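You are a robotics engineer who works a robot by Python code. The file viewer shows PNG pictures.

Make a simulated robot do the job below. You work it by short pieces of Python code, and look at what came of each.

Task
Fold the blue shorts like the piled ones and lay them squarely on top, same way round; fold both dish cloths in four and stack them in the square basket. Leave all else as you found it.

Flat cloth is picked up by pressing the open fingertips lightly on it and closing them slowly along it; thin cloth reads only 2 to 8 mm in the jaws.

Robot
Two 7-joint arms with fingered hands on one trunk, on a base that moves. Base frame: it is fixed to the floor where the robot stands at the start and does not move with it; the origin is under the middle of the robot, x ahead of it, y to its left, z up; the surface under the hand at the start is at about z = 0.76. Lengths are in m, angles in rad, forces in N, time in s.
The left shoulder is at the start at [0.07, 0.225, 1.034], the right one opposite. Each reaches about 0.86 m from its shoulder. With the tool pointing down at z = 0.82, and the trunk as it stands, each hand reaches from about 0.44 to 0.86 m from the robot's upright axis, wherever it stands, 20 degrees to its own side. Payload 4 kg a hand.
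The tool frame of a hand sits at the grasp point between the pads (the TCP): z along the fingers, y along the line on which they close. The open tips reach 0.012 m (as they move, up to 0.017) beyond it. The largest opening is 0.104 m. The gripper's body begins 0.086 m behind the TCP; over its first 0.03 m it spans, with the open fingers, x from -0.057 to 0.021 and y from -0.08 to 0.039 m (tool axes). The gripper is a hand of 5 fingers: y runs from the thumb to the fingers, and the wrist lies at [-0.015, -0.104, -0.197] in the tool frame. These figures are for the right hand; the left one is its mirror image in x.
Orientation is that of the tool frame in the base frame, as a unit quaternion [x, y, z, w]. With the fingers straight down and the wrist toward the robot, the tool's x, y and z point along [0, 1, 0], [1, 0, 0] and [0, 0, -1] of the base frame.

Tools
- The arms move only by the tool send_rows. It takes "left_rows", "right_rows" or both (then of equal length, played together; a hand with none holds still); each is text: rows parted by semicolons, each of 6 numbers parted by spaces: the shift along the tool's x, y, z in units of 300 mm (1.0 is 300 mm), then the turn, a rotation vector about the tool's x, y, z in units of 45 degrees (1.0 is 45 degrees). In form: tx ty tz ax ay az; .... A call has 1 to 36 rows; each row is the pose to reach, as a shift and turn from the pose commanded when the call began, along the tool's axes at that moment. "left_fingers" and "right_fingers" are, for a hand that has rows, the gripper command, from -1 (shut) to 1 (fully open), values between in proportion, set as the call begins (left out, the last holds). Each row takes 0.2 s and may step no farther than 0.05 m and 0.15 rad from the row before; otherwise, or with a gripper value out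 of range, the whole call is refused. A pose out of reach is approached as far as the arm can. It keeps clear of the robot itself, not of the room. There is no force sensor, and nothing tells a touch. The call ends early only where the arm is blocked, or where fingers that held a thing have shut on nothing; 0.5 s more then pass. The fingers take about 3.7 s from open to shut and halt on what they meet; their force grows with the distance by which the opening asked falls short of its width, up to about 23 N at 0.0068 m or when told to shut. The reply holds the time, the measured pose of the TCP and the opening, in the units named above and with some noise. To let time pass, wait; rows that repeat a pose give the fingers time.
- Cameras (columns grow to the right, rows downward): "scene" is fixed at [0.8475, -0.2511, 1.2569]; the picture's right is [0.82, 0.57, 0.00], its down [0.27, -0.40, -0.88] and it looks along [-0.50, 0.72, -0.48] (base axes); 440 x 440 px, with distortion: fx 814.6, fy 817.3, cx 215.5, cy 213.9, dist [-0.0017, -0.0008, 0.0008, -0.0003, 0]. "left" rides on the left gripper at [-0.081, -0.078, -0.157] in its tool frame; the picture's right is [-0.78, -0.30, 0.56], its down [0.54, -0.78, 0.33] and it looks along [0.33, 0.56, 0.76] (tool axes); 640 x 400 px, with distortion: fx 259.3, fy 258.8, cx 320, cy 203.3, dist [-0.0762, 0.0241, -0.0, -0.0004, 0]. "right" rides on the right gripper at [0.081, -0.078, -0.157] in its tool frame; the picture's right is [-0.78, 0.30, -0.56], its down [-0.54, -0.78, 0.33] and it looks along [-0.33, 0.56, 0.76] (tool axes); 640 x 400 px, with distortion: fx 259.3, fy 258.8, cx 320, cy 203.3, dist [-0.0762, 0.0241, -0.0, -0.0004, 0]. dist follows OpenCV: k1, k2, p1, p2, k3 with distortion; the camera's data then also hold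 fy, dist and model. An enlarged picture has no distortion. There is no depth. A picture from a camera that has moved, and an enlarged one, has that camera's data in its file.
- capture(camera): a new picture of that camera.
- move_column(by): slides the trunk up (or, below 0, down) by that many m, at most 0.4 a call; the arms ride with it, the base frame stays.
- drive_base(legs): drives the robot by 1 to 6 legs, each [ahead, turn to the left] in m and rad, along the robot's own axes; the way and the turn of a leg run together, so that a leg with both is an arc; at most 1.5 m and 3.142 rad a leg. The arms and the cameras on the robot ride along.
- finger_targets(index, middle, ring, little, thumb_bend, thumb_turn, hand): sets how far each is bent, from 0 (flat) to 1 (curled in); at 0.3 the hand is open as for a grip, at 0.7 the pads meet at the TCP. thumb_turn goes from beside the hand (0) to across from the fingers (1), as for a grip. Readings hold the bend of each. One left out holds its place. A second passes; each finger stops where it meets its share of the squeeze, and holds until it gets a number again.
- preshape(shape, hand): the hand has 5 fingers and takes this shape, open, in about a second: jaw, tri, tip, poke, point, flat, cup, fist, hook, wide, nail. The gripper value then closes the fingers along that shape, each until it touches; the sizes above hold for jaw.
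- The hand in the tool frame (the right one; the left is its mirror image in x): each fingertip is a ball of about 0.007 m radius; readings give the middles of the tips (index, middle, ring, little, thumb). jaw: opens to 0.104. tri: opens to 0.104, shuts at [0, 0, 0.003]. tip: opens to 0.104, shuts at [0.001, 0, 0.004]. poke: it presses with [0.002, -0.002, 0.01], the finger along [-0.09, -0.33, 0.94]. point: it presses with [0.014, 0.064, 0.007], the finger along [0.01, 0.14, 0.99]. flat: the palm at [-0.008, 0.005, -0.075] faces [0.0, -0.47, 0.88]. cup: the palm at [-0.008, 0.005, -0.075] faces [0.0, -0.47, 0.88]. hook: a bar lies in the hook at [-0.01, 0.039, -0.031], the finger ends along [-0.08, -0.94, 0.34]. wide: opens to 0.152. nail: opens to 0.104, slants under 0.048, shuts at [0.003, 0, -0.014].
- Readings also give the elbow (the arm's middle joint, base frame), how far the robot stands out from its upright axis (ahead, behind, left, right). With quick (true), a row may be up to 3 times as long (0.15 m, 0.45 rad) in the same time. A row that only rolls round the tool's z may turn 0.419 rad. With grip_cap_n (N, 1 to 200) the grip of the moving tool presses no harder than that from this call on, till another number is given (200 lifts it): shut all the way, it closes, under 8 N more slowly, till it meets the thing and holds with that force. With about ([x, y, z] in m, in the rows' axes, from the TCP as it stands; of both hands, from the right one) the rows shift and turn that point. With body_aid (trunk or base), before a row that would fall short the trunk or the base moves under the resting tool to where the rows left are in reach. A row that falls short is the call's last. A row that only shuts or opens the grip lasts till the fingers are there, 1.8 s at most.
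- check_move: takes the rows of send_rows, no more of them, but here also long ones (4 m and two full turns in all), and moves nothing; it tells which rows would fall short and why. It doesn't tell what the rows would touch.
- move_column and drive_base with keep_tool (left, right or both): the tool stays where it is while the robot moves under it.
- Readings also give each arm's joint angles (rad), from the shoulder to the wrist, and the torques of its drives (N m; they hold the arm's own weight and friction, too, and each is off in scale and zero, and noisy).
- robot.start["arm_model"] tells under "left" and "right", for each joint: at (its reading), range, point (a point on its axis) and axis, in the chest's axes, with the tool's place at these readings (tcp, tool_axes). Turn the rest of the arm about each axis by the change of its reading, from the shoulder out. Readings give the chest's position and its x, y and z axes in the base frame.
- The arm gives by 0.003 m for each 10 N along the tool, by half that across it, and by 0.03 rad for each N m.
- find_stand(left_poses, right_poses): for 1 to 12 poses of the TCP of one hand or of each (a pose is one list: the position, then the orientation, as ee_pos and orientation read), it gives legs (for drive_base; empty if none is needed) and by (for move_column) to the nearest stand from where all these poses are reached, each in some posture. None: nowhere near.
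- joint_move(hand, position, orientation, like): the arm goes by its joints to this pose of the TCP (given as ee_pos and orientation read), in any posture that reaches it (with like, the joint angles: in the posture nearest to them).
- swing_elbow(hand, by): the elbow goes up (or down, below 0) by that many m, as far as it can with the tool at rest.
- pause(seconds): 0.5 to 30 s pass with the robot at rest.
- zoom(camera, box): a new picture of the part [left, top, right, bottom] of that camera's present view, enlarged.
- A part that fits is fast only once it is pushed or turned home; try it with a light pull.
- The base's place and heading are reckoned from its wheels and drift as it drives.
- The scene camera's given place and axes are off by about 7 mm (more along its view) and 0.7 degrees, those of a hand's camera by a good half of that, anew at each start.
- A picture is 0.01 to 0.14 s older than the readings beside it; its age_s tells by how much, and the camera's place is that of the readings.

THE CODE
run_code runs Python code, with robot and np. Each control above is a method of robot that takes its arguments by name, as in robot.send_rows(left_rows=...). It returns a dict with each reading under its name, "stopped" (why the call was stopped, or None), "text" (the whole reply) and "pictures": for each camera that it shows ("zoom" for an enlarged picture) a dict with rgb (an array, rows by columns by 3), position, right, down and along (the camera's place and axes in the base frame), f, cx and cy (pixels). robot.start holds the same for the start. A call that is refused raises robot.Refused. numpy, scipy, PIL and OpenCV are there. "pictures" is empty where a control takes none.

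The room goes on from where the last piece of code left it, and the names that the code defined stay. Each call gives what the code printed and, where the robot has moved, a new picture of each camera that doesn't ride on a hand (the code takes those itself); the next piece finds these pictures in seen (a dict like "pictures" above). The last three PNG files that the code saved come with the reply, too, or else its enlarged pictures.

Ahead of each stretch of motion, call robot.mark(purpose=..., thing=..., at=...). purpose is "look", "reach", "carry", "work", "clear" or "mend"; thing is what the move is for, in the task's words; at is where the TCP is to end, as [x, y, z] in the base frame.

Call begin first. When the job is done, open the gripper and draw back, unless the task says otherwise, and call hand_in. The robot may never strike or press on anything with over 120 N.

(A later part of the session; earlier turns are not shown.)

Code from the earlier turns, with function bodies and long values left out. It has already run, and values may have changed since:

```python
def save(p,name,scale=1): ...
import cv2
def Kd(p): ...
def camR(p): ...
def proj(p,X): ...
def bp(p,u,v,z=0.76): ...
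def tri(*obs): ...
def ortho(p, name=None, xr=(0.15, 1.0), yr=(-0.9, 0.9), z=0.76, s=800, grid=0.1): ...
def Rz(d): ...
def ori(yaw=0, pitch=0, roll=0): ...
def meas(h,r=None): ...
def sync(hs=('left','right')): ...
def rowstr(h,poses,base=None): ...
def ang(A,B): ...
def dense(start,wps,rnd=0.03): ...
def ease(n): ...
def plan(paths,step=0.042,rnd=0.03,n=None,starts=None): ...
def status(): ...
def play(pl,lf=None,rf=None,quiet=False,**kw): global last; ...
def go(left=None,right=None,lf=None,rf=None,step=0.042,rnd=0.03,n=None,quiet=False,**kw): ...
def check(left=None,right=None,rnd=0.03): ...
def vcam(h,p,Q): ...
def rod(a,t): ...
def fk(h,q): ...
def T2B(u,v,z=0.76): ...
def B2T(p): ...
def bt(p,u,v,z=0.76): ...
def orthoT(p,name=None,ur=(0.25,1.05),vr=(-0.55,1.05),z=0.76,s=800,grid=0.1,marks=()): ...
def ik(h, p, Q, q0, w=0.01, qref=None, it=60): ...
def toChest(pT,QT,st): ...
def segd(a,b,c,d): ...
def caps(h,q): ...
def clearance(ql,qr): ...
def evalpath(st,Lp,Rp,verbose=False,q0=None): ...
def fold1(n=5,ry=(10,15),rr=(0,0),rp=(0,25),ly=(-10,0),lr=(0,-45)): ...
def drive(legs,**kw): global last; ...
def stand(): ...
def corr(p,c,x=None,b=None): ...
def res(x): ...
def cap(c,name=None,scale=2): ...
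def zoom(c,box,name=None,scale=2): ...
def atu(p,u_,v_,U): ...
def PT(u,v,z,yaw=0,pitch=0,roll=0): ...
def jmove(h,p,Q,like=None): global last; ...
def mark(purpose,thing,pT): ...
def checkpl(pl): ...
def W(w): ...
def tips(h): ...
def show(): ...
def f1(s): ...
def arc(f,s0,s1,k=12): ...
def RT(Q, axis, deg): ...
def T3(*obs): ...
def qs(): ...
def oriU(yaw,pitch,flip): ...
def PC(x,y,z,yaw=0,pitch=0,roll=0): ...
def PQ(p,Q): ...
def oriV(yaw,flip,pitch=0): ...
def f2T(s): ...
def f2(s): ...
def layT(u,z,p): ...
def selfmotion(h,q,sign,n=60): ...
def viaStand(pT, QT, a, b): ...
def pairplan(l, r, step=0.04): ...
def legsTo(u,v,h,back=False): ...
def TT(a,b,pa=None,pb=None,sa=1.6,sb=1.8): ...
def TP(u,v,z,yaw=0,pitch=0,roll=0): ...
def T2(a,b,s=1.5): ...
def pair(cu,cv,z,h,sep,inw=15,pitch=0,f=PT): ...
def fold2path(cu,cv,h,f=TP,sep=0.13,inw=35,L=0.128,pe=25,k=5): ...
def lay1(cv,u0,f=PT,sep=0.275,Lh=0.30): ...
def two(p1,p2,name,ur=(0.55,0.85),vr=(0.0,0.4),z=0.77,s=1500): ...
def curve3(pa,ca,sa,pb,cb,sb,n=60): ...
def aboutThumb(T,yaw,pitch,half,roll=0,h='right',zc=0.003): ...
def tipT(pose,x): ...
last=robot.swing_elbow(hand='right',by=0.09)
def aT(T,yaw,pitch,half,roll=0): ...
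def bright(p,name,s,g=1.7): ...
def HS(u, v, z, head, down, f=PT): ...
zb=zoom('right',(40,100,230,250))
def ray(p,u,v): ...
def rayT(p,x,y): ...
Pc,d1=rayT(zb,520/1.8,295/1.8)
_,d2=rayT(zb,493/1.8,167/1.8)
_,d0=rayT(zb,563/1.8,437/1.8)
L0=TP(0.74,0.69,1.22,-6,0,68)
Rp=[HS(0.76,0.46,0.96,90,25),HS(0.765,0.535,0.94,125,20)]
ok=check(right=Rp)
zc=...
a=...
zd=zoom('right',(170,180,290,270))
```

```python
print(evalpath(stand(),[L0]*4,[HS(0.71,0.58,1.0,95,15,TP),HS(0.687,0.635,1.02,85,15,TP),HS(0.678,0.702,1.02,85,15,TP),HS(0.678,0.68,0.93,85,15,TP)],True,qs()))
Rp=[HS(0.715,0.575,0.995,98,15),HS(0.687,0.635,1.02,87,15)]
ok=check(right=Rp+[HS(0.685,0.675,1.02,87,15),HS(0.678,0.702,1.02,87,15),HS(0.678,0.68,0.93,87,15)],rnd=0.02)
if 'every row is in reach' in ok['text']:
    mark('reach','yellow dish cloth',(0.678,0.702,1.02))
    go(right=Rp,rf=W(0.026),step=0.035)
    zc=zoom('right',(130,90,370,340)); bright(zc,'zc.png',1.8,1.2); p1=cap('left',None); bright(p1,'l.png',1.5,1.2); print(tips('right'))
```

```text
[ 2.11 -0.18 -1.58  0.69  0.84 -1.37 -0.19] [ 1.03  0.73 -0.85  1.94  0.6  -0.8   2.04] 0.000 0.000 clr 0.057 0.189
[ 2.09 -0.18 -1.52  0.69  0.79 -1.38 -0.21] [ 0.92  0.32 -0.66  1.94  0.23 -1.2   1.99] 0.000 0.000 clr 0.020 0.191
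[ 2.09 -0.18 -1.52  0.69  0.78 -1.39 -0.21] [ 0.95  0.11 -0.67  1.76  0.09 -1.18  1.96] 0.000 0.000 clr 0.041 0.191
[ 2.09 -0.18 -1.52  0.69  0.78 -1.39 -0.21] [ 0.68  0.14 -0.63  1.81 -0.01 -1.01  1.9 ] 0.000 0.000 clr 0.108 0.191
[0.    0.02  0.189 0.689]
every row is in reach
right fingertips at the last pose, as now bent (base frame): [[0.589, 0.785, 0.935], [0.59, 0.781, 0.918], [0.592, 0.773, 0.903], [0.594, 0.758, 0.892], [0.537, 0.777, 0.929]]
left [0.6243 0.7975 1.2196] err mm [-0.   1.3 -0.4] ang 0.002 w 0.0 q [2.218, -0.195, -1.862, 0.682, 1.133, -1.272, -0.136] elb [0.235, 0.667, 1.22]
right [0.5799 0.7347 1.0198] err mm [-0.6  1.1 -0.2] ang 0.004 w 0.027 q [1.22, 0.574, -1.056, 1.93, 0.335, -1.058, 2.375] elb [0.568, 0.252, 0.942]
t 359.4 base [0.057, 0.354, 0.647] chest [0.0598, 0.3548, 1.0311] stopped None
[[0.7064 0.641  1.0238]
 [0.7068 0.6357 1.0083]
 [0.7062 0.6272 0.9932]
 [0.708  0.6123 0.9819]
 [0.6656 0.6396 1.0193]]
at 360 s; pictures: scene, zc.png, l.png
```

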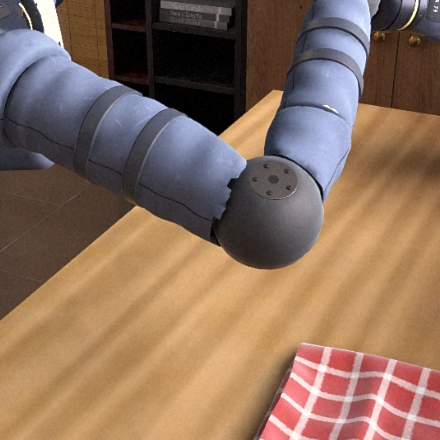

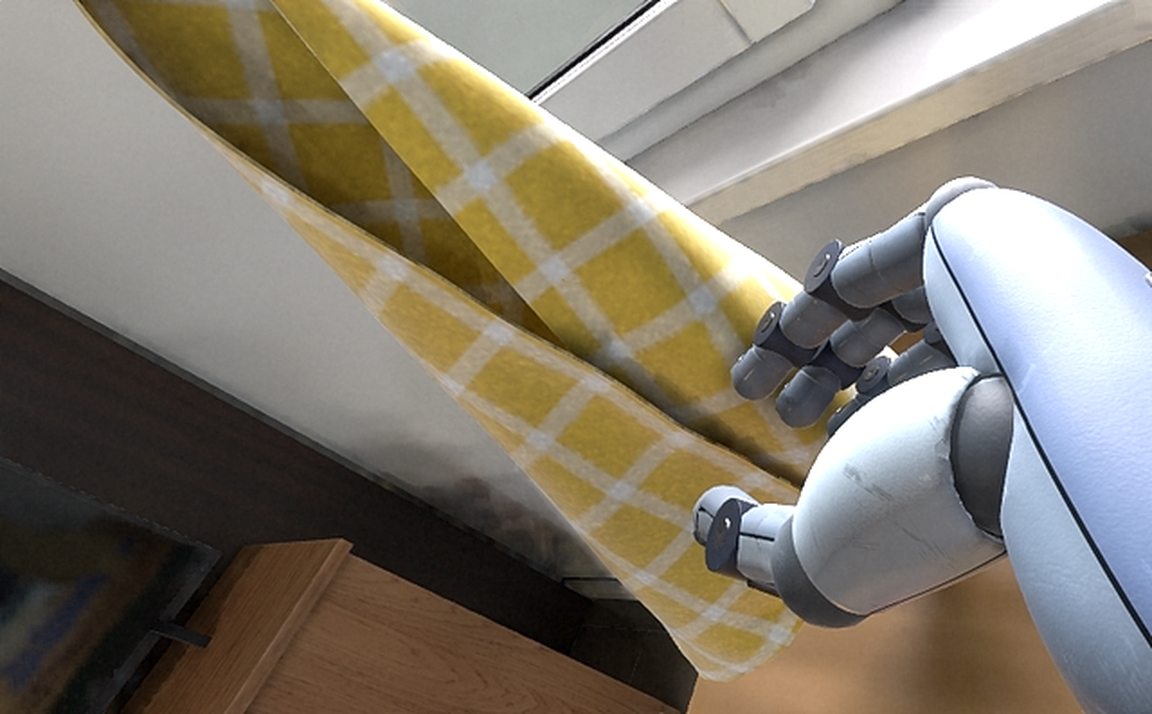

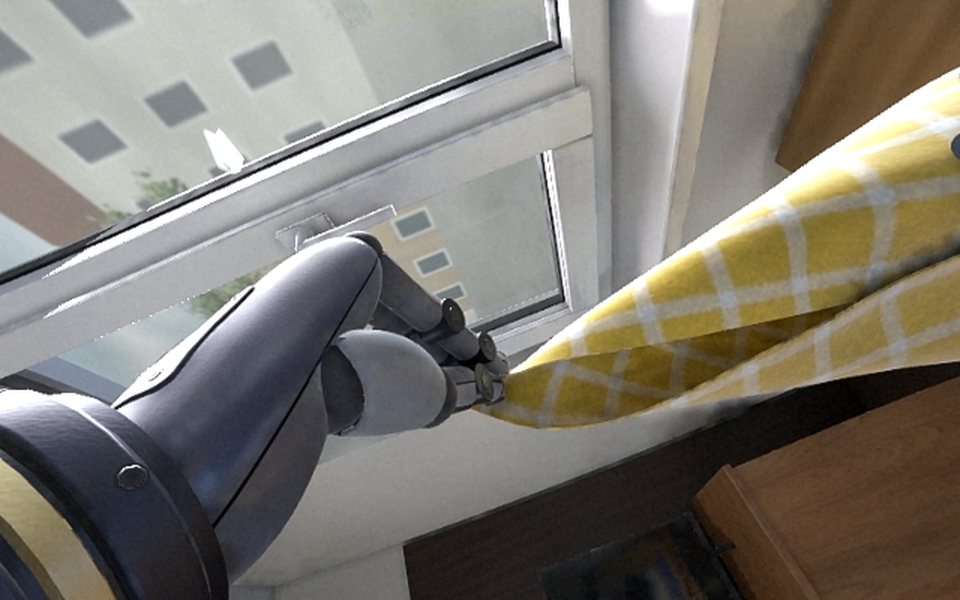

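```python
curve3(zb,[(470,5),(478,45),(505,150),(535,260)],1.8,zc,[(390,250),(500,315),(595,368),(680,425),(740,457),(795,487),(850,520)],1.8)
curve3(p1,[(800,333),(860,297),(930,265),(958,255)],1.5,zc,[(130,70),(200,125),(260,175),(390,250),(500,315),(595,368),(680,425),(740,457),(795,487)],1.8)
```

```text
(470, 5) [822. 503.] [0.6581 0.5991 1.036 ] 0.0000
(478, 45) [844. 517.] [0.6584 0.5981 1.0294] 0.0000
(505, 150) [850. 520.] [0.6697 0.6161 1.0051] 0.0009
(535, 260) [850. 520.] [0.6867 0.6433 0.9712] 0.0021
(800, 333) [519. 326.] [0.7053 0.7027 1.0726] 0.0002
(860, 297) [608. 377.] [0.7088 0.6997 1.0395] 0.0001
(930, 265) [686. 428.] [0.7098 0.6967 1.0048] 0.0002
(958, 255) [702. 437.] [0.7056 0.687  1.0038] 0.0001
at 360 s; pictures: none, as the robot has not moved
```

```python
zl=zoom('left',(460,90,640,290)); bright(zl,'zl.png',1.8,1.3)
for b in [(270,188),(392,268),(497,330),(592,388),(675,440)]:
    print(b,[ (a,)+T3((zb,a[0]/1.8,a[1]/1.8),(zc,b[0]/1.8,b[1]/1.8)) for a in [(460,20),(493,167)]])
```

```text
(270, 188) [((460, 20), array([0.4744, 0.2097, 1.1233]), np.float64(0.0213)), ((493, 167), array([0.4854, 0.2354, 1.1268]), np.float64(0.0191))]
(392, 268) [((460, 20), array([0.4391, 0.135 , 1.1611]), np.float64(0.037)), ((493, 167), array([0.4077, 0.0699, 1.1871]), np.float64(0.0282))]
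(497, 330) [((460, 20), array([0.8447, 1.0147, 0.9634]), np.float64(0.0246)), ((493, 167), array([0.64  , 0.5711, 1.0671]), np.float64(0.0491))]
(592, 388) [((460, 20), array([0.7426, 0.7899, 0.9958]), np.float64(0.0079)), ((493, 167), array([0.8339, 0.9746, 0.8979]), np.float64(0.018))]
(675, 440) [((460, 20), array([0.6938, 0.6839, 1.016 ]), np.float64(0.0025)), ((493, 167), array([0.7383, 0.7709, 0.9546]), np.float64(0.0064))]
at 360 s; pictures: zl.png
```

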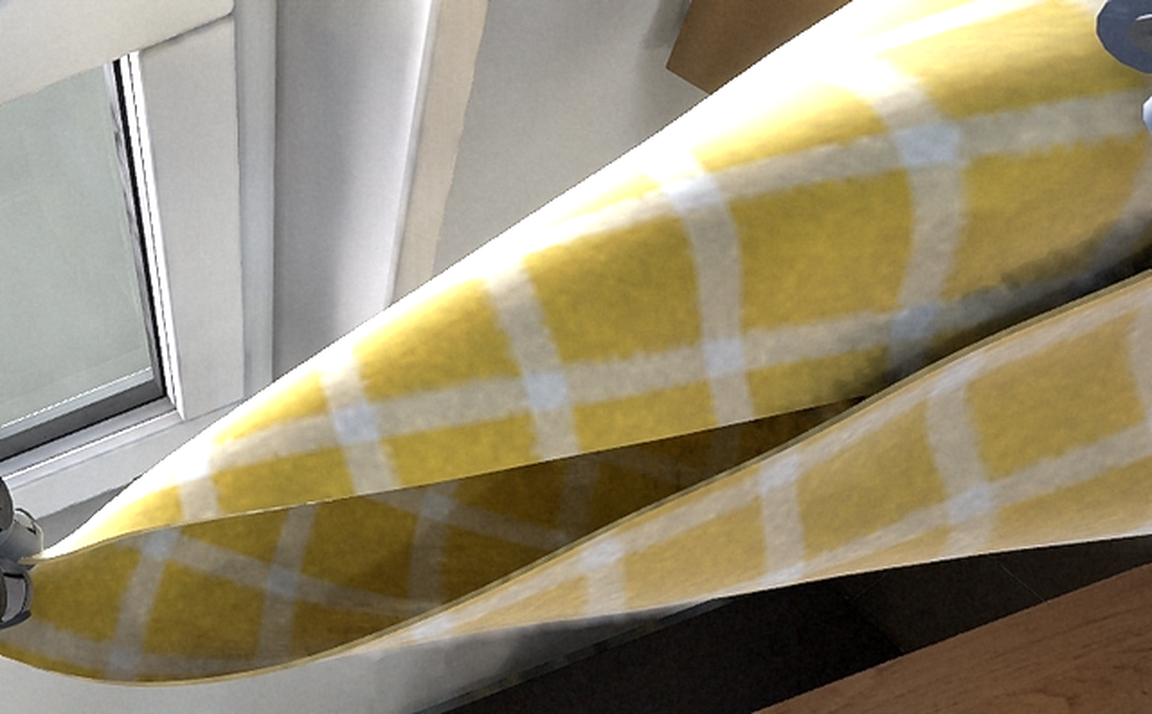

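```python
import inspect
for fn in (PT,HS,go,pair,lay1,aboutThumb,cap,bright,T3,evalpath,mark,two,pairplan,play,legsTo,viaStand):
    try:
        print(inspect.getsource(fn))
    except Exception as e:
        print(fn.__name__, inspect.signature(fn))
show()
pr=cap('right','r0',2); pl_=cap('left','l0',2); ps=cap('scene','s0',2)
```

```text
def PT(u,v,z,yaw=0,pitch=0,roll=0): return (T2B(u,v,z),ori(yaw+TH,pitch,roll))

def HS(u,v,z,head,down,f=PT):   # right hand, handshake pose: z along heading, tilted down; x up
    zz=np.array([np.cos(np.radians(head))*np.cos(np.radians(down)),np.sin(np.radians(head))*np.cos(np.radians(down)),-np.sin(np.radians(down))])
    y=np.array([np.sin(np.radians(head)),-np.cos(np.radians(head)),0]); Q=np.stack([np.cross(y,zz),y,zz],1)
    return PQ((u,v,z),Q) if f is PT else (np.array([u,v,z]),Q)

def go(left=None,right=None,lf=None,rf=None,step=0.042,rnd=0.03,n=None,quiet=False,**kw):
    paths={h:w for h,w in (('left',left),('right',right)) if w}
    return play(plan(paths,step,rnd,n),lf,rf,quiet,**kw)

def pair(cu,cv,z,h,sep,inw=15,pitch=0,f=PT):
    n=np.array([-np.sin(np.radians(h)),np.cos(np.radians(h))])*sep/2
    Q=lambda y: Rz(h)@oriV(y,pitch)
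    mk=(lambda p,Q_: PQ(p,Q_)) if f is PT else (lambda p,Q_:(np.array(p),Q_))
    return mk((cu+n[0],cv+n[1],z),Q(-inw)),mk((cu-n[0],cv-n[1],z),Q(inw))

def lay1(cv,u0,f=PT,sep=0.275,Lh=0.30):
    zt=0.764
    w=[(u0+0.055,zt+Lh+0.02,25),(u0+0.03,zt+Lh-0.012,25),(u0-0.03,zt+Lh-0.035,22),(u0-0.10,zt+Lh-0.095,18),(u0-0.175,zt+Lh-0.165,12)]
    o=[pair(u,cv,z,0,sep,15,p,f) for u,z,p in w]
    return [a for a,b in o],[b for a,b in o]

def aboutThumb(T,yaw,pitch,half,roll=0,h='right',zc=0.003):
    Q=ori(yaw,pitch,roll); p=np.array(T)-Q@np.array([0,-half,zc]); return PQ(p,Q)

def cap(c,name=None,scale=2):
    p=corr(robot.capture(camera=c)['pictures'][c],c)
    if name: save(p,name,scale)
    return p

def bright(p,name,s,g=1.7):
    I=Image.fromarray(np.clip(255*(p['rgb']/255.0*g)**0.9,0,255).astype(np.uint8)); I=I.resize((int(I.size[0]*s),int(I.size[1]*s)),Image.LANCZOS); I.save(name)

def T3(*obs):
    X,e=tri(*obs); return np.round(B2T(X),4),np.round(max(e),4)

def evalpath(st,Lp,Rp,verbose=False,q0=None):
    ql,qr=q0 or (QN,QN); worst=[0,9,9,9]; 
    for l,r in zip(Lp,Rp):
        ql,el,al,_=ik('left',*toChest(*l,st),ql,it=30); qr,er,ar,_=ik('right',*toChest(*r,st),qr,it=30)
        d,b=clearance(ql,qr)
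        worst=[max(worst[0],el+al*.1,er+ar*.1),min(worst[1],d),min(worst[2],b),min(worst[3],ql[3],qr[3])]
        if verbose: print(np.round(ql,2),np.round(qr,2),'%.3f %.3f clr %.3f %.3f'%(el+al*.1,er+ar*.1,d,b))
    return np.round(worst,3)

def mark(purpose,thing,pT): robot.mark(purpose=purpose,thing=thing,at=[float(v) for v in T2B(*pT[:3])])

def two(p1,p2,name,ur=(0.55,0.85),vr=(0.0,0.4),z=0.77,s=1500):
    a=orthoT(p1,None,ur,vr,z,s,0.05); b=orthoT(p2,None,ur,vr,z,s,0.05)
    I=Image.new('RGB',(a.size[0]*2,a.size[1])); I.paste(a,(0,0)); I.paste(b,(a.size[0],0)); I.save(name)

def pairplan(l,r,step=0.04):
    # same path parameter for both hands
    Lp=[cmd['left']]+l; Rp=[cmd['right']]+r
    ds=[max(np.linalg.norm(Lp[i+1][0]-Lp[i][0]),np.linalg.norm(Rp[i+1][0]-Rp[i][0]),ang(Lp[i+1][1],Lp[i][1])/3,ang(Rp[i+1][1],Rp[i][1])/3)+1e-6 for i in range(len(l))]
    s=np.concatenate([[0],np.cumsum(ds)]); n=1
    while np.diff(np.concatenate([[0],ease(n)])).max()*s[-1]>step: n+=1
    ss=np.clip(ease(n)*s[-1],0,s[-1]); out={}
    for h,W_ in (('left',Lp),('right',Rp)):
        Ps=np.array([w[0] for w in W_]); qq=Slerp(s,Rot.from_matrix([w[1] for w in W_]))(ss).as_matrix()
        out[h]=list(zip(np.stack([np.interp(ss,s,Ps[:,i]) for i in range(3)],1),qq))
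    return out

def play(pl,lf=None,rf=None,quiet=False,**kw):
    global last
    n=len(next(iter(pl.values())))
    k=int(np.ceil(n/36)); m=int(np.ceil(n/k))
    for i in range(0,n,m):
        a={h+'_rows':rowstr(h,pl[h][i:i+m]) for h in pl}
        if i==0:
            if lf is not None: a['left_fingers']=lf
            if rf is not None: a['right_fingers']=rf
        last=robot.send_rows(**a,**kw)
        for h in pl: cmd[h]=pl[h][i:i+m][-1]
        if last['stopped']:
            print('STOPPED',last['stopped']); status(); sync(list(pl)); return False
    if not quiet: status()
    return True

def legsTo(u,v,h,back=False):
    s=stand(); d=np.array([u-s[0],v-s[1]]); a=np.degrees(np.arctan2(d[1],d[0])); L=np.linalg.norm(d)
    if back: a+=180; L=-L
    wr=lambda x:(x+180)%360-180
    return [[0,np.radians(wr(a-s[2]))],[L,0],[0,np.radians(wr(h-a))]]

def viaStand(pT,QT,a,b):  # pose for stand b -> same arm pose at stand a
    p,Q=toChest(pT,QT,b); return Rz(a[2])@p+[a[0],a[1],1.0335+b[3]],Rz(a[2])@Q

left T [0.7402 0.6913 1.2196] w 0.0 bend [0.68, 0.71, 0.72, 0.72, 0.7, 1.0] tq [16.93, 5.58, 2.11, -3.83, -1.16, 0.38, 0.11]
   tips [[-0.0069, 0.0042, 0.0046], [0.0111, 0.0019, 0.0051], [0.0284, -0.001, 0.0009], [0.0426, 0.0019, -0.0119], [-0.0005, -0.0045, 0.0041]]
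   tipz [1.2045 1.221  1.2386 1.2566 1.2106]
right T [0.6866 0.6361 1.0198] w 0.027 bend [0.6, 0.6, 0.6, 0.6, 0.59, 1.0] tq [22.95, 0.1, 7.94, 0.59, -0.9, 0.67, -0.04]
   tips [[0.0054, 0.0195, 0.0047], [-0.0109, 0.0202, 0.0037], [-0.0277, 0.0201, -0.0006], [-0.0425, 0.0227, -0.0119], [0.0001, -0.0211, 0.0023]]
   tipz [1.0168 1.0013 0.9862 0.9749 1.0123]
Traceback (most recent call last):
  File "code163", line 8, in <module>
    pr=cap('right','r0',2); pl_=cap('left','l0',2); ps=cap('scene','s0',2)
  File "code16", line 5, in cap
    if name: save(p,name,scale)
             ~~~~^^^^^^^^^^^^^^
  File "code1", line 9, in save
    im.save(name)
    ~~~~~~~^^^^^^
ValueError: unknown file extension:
at 360 s; pictures: none, as the robot has not moved
```

```python
pr=cap('right'); pl_=cap('left'); ps=cap('scene')
bright(pr,'r0.png',2,1.4); bright(pl_,'l0.png',2,1.4); bright(ps,'s0.png',2,1.2)
print(stand(), qs())
```

```text
(np.float64(0.114), np.float64(0.3413), np.float64(28.17), np.float64(-0.0024)) (array([ 2.218, -0.195, -1.862,  0.682,  1.133, -1.272, -0.136]), array([ 1.22 ,  0.574, -1.056,  1.93 ,  0.335, -1.058,  2.375]))
at 360 s; pictures: r0.png, l0.png, s0.png
```

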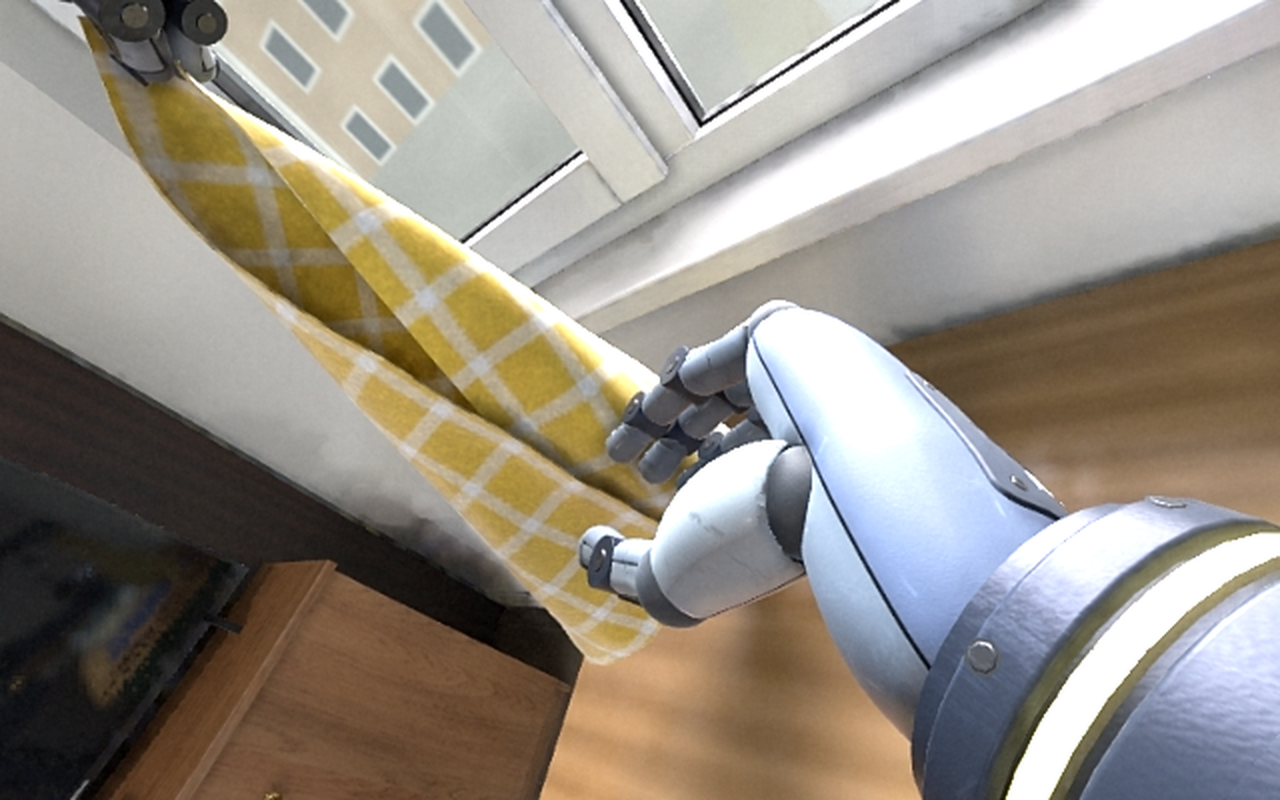

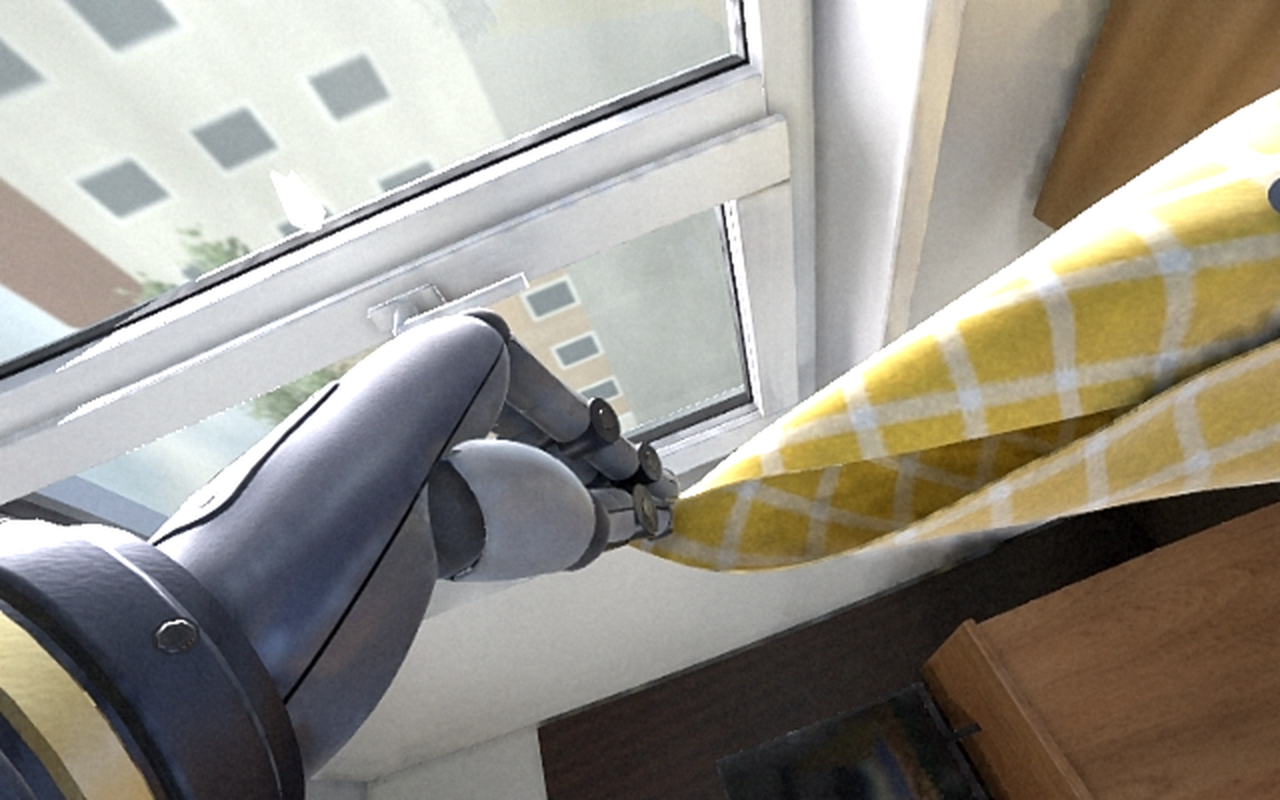

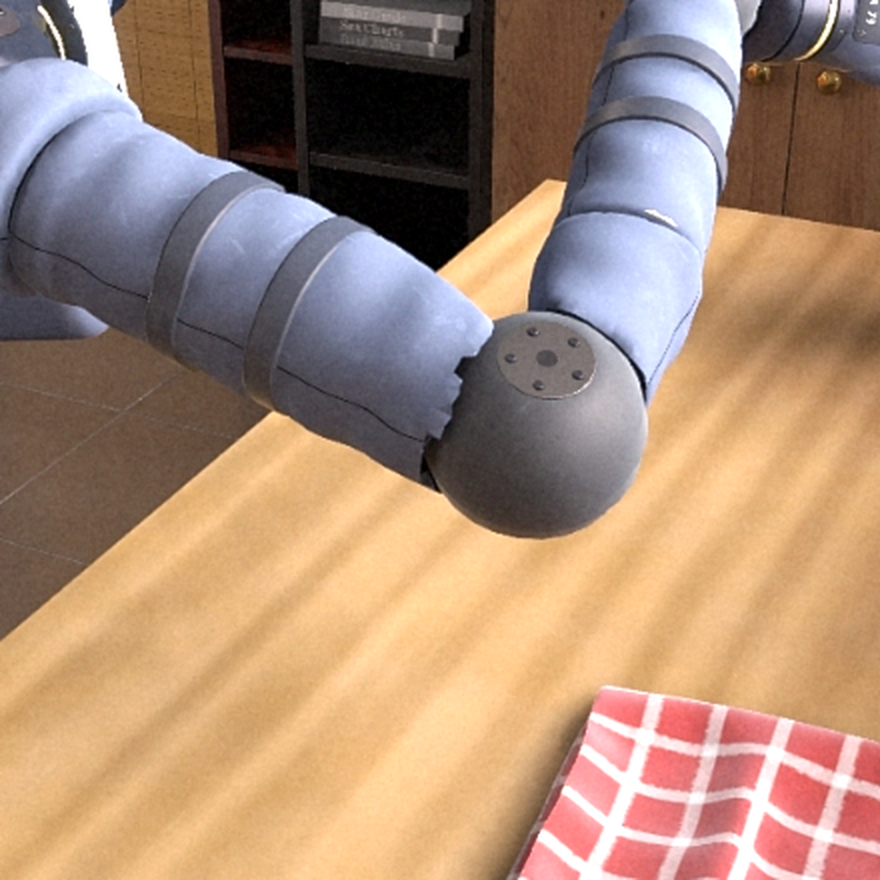

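```python
mark('reach','yellow dish cloth',(0.678,0.702,1.02))
go(right=[HS(0.686,0.675,1.02,87,15)],step=0.02)
pr=cap('right'); pl_=cap('left')
bright(pr,'r0.png',2,1.4); bright(pl_,'l0.png',2,1.4)
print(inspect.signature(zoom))
z1=zoom('right',[200,150,400,330]); bright(z1,'z0.png',1.5,1.4); print(z1['rgb'].shape)
print(tips('right'), last['right_elbow'] if 'right_elbow' in last else [k for k in last.keys()])
```

```text
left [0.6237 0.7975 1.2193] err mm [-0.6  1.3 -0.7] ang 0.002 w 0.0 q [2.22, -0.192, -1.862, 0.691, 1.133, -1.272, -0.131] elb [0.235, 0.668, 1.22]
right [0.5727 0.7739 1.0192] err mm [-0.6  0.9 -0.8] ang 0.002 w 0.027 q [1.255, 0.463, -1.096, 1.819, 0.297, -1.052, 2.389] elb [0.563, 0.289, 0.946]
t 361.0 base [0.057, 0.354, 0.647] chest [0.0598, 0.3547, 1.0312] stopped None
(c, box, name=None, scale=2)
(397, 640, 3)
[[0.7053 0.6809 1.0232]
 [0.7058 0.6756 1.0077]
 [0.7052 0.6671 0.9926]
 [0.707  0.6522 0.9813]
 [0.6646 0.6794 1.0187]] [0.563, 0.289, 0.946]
at 364 s; pictures: scene, r0.png, l0.png, z0.png
```

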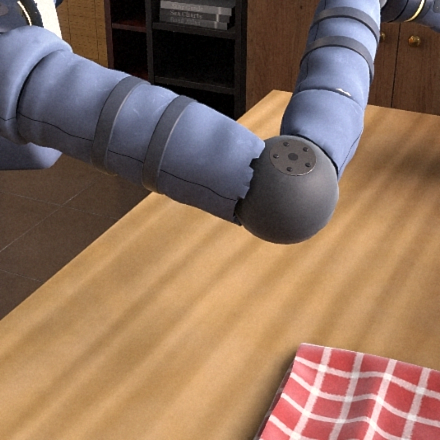

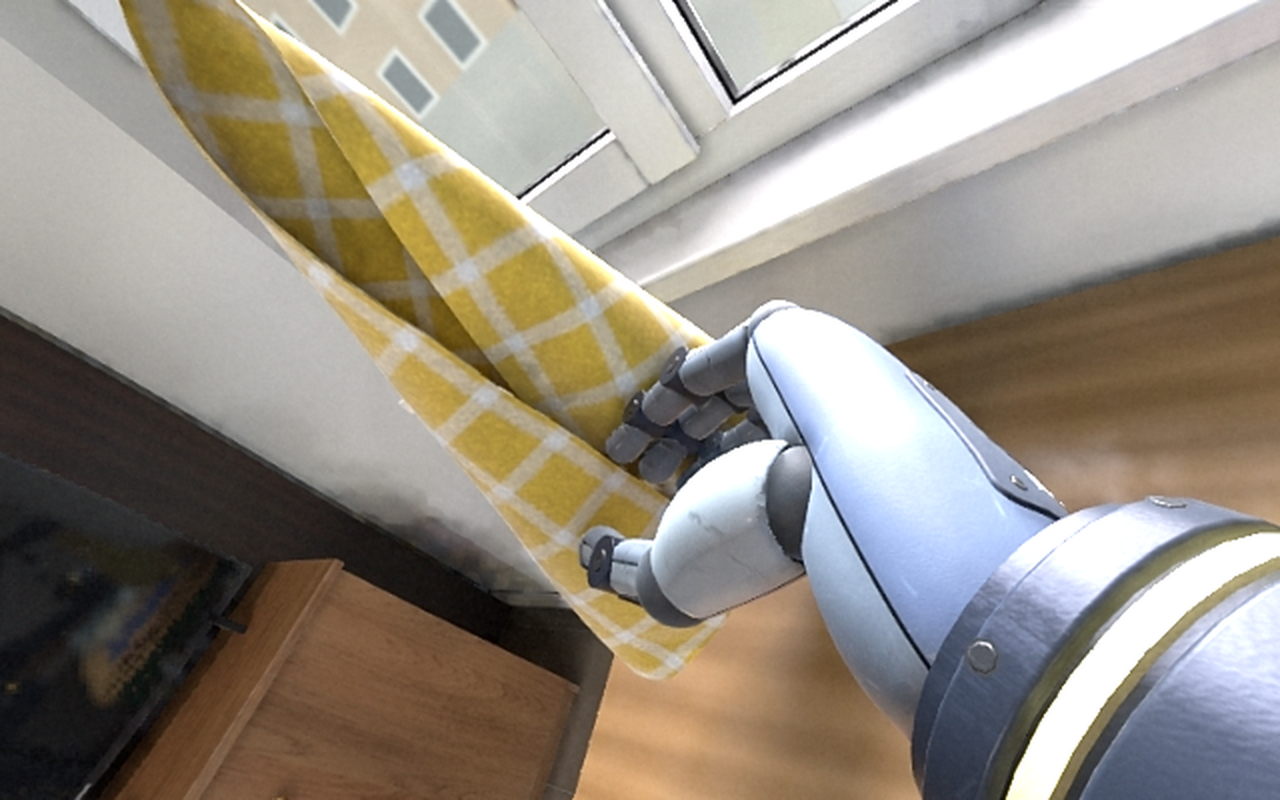

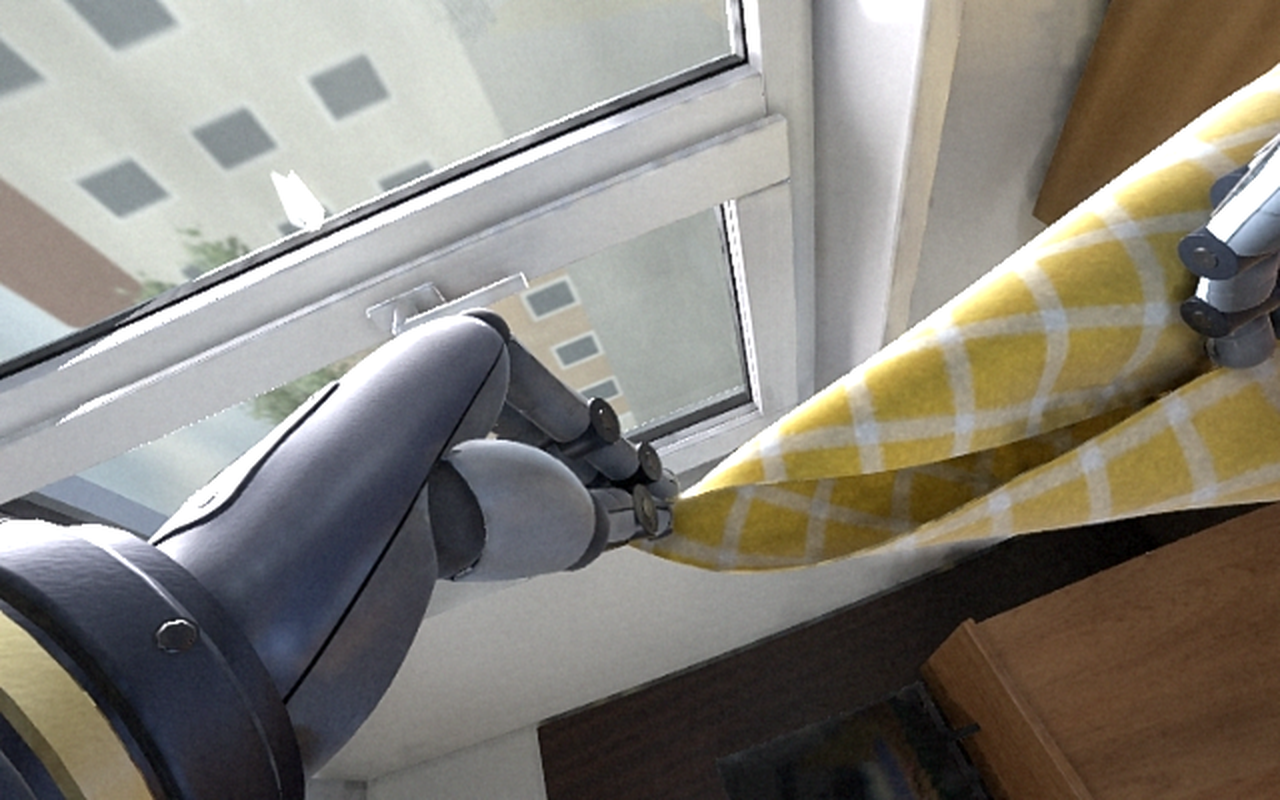

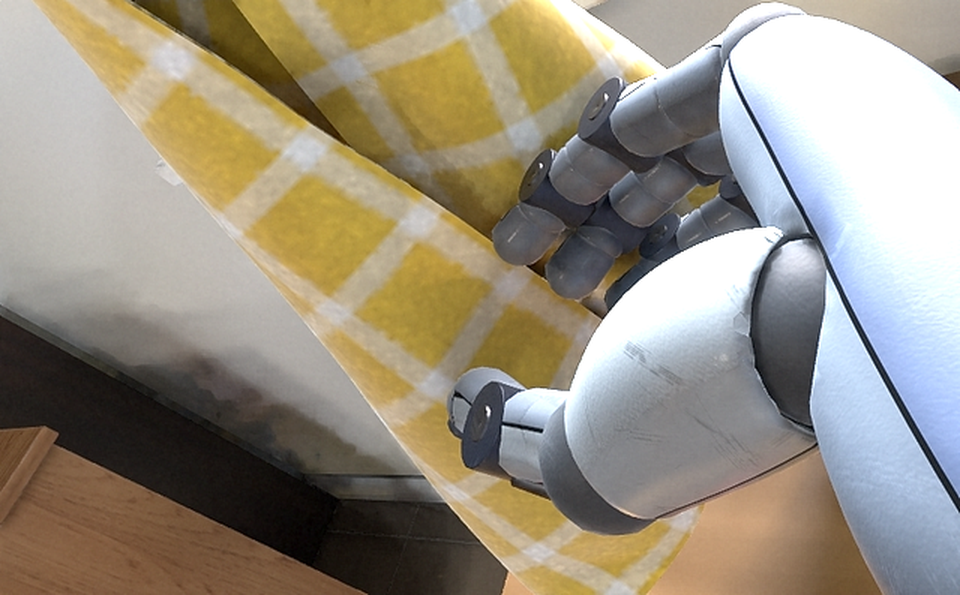

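```python
for a,b in [((408,340),(1000,505)),((485,398),(1095,460)),((555,442),(1178,408)),((412,328),(996,492)),((492,385),(1092,445)),((562,428),(1173,395)),((447,435),(1100,500)),((522,487),(1195,470)),((470,270),(1052,318)),((585,305),(1150,325))]:
    print(a,b,T3((pr,a[0]/2,a[1]/2),(pl_,b[0]/2,b[1]/2)))
print(B2T(pr['position']),B2T(pl_['position']))
z2=zoom('left',[460,100,640,280]); bright(z2,'z1.png',2,1.4)
```

```text
(408, 340) (1000, 505) (array([0.6924, 0.7007, 1.1087]), np.float64(0.0016))
(485, 398) (1095, 460) (array([0.6913, 0.6945, 1.0782]), np.float64(0.0028))
(555, 442) (1178, 408) (array([0.6953, 0.6925, 1.0463]), np.float64(0.0037))
(412, 328) (996, 492) (array([0.6946, 0.6959, 1.1103]), np.float64(0.0025))
(492, 385) (1092, 445) (array([0.6936, 0.6883, 1.0803]), np.float64(0.0034))
(562, 428) (1173, 395) (array([0.6975, 0.6858, 1.05  ]), np.float64(0.0038))
(447, 435) (1100, 500) (array([0.6823, 0.7122, 1.0756]), np.float64(0.0043))
(522, 487) (1195, 470) (array([0.6817, 0.7128, 1.0406]), np.float64(0.0023))
(470, 270) (1052, 318) (array([0.6931, 0.6339, 1.1144]), np.float64(0.0166))
(585, 305) (1150, 325) (array([0.6959, 0.6342, 1.0898]), np.float64(0.0045))
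[0.5984 0.5499 1.1368] [0.6435 0.5246 1.202 ]
at 364 s; pictures: z1.png
```

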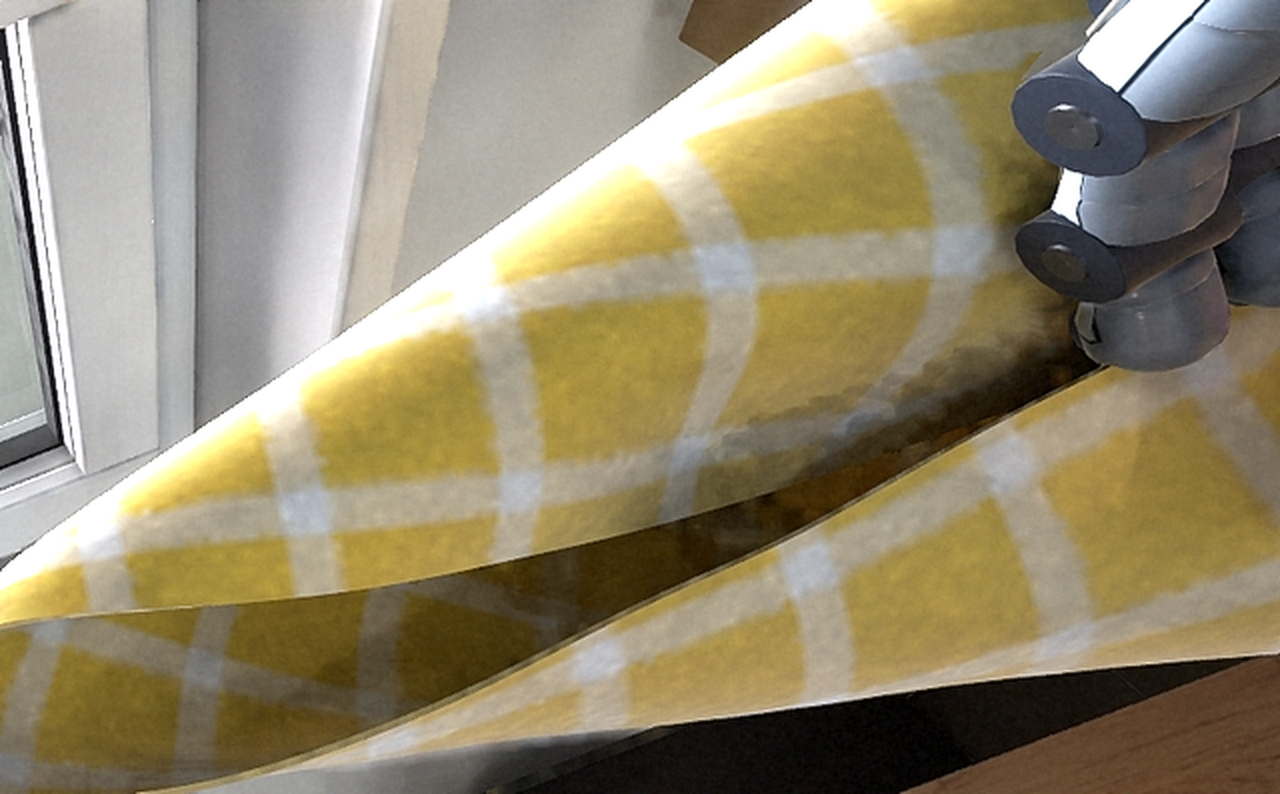

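```python
go(right=[HS(0.693,0.679,1.02,87,15),HS(0.693,0.699,1.02,87,15)],step=0.012,rnd=0.004)
pr=cap('right'); pl_=cap('left')
bright(pr,'r0.png',2,1.4)
z1=zoom('right',[200,150,400,330]); bright(z1,'z0.png',1.5,1.4)
z2=zoom('left',[460,100,640,280]); bright(z2,'z1.png',2,1.4)
print(tips('right'))
```

```text
left [0.6238 0.7973 1.2194] err mm [-0.5  1.1 -0.6] ang 0.002 w 0.0 q [2.22, -0.192, -1.862, 0.691, 1.133, -1.272, -0.131] elb [0.235, 0.668, 1.22]
right [0.5756 0.7991 1.0196] err mm [-0.9  1.3 -0.4] ang 0.002 w 0.027 q [1.267, 0.393, -1.098, 1.721, 0.284, -1.025, 2.372] elb [0.557, 0.312, 0.947]
t 364.8 base [0.057, 0.354, 0.647] chest [0.0598, 0.3546, 1.0312] stopped None
[[0.7121 0.7053 1.0236]
 [0.7125 0.7001 1.0081]
 [0.712  0.6916 0.993 ]
 [0.7138 0.6767 0.9817]
 [0.6714 0.7038 1.0191]]
at 367 s; pictures: scene, r0.png, z0.png, z1.png
```

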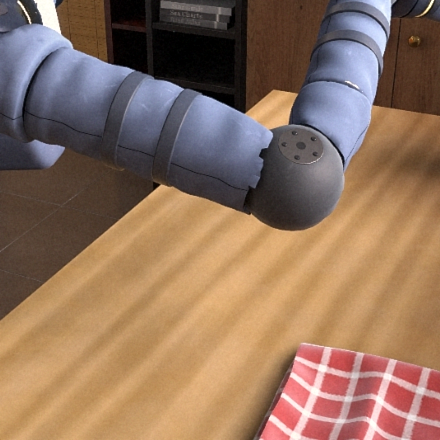

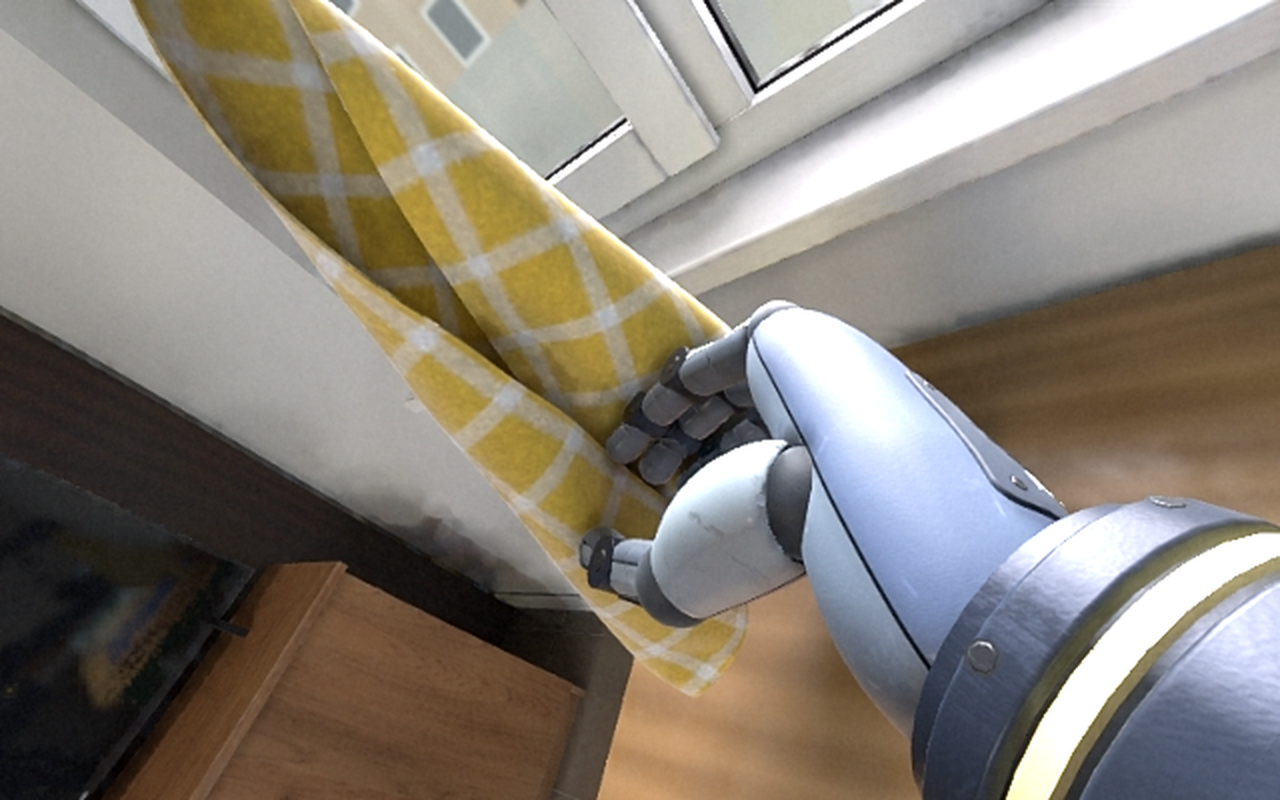

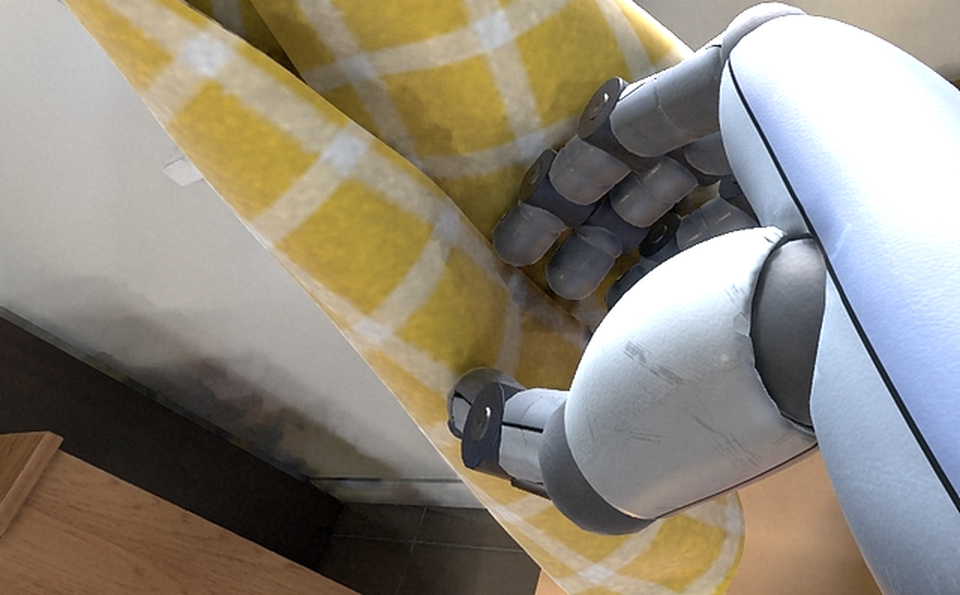

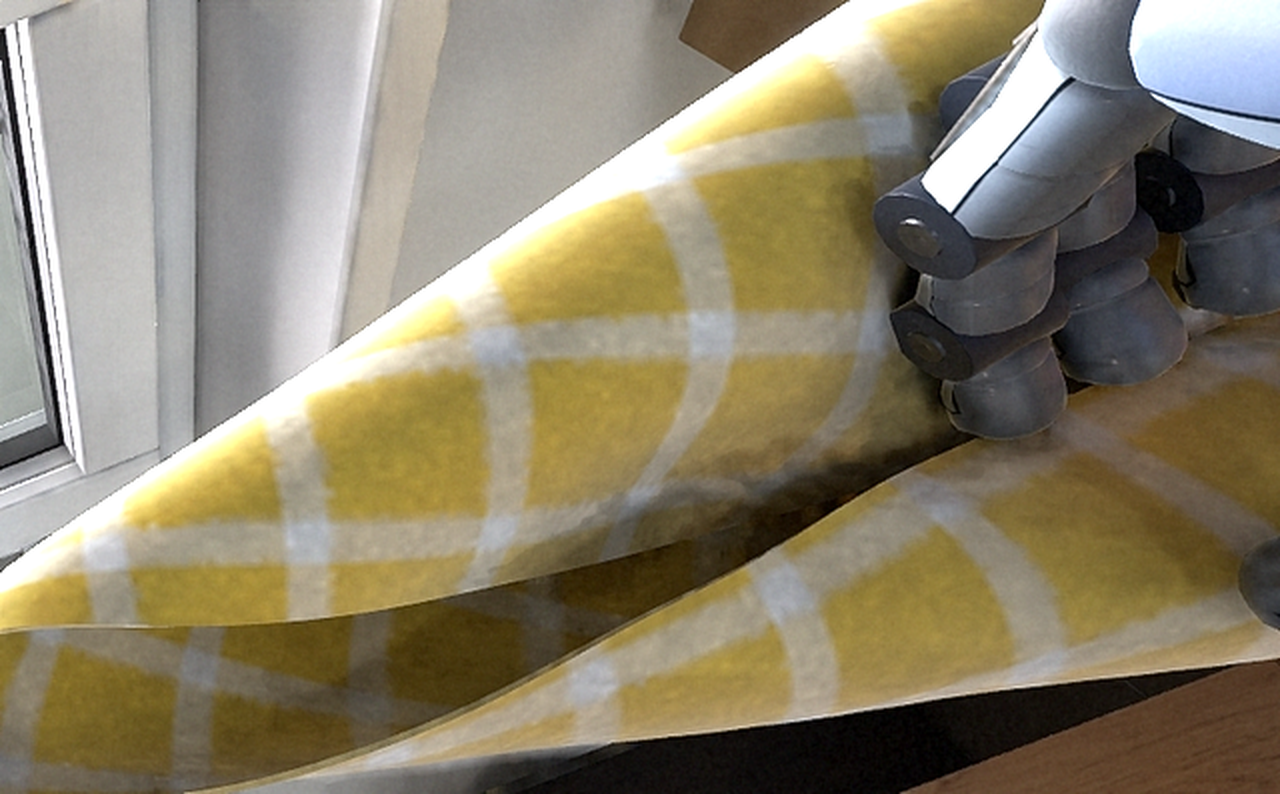

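```python
for a,b in [((203,55),(592,683)),((343,150),(785,595)),((447,222),(935,500)),((517,285),(1070,432)),((585,335),(1215,355)),((362,130),(770,552)),((457,210),(910,470)),((367,332),(1050,665))]:
    print(a,b,T3((z1,a[0]/1.5,a[1]/1.5),(z2,b[0]/2,b[1]/2)))
print('inner')
for a,b in [((357,70),(503,525)),((412,165),(637,497)),((490,28),(497,345)),((530,140),(712,335))]:
    print(a,b,T3((z1,a[0]/1.5,a[1]/1.5),(z2,b[0]/2,b[1]/2)))
print('tip',T3((z1,520/1.5,237/1.5),(z2,1003/2,385/2)),T3((z1,577/1.5,268/1.5),(z2,1122/2,330/2)))
```

```text
(203, 55) (592, 683) (array([0.692 , 0.7037, 1.1097]), np.float64(0.0011))
(343, 150) (785, 595) (array([0.6924, 0.6985, 1.0805]), np.float64(0.0012))
(447, 222) (935, 500) (array([0.6984, 0.7018, 1.0496]), np.float64(0.0018))
(517, 285) (1070, 432) (array([0.7028, 0.7083, 1.019 ]), np.float64(0.0021))
(585, 335) (1215, 355) (array([0.707 , 0.711 , 0.9882]), np.float64(0.0023))
(362, 130) (770, 552) (array([0.6981, 0.6965, 1.0792]), np.float64(0.0019))
(457, 210) (910, 470) (array([0.7049, 0.7045, 1.0462]), np.float64(0.0021))
(367, 332) (1050, 665) (array([0.6735, 0.714 , 1.0489]), np.float64(0.0022))
inner
(357, 70) (503, 525) (array([0.7441, 0.7474, 1.0727]), np.float64(0.0053))
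(412, 165) (637, 497) (array([0.7452, 0.7633, 1.0356]), np.float64(0.0047))
(490, 28) (497, 345) (array([0.7792, 0.7339, 1.0505]), np.float64(0.0068))
(530, 140) (712, 335) (array([0.7588, 0.7318, 1.0194]), np.float64(0.0035))
tip (array([0.7112, 0.703 , 1.026 ]), np.float64(0.0033)) (array([0.7102, 0.6961, 1.0118]), np.float64(0.003))
at 367 s; pictures: none, as the robot has not moved
```

```python
go(right=[HS(0.694,0.694,1.02,87,15)],rf=W(0.06),n=6)
pr=cap('right'); pl_=cap('left')
bright(pr,'r0.png',2,1.4)
z1=zoom('right',[200,150,400,330]); bright(z1,'z0.png',1.5,1.4)
z2=zoom('left',[460,100,640,280]); bright(z2,'z1.png',2,1.4)
print(tips('right'))
```

```text
left [0.6238 0.7974 1.2193] err mm [-0.5  1.2 -0.7] ang 0.002 w 0.0 q [2.22, -0.192, -1.862, 0.691, 1.133, -1.272, -0.131] elb [0.235, 0.668, 1.22]
right [0.5777 0.794  1.0191] err mm [-0.6  1.  -0.9] ang 0.002 w 0.0588 q [1.262, 0.407, -1.094, 1.735, 0.288, -1.026, 2.37] elb [0.558, 0.307, 0.946]
t 368.6 base [0.057, 0.354, 0.647] chest [0.0599, 0.3546, 1.0312] stopped None
[[0.7298 0.6988 1.0243]
 [0.7308 0.6937 1.0083]
 [0.7307 0.6863 0.9923]
 [0.7325 0.6699 0.9804]
 [0.6558 0.7    1.0186]]
at 371 s; pictures: scene, r0.png, z0.png, z1.png
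```

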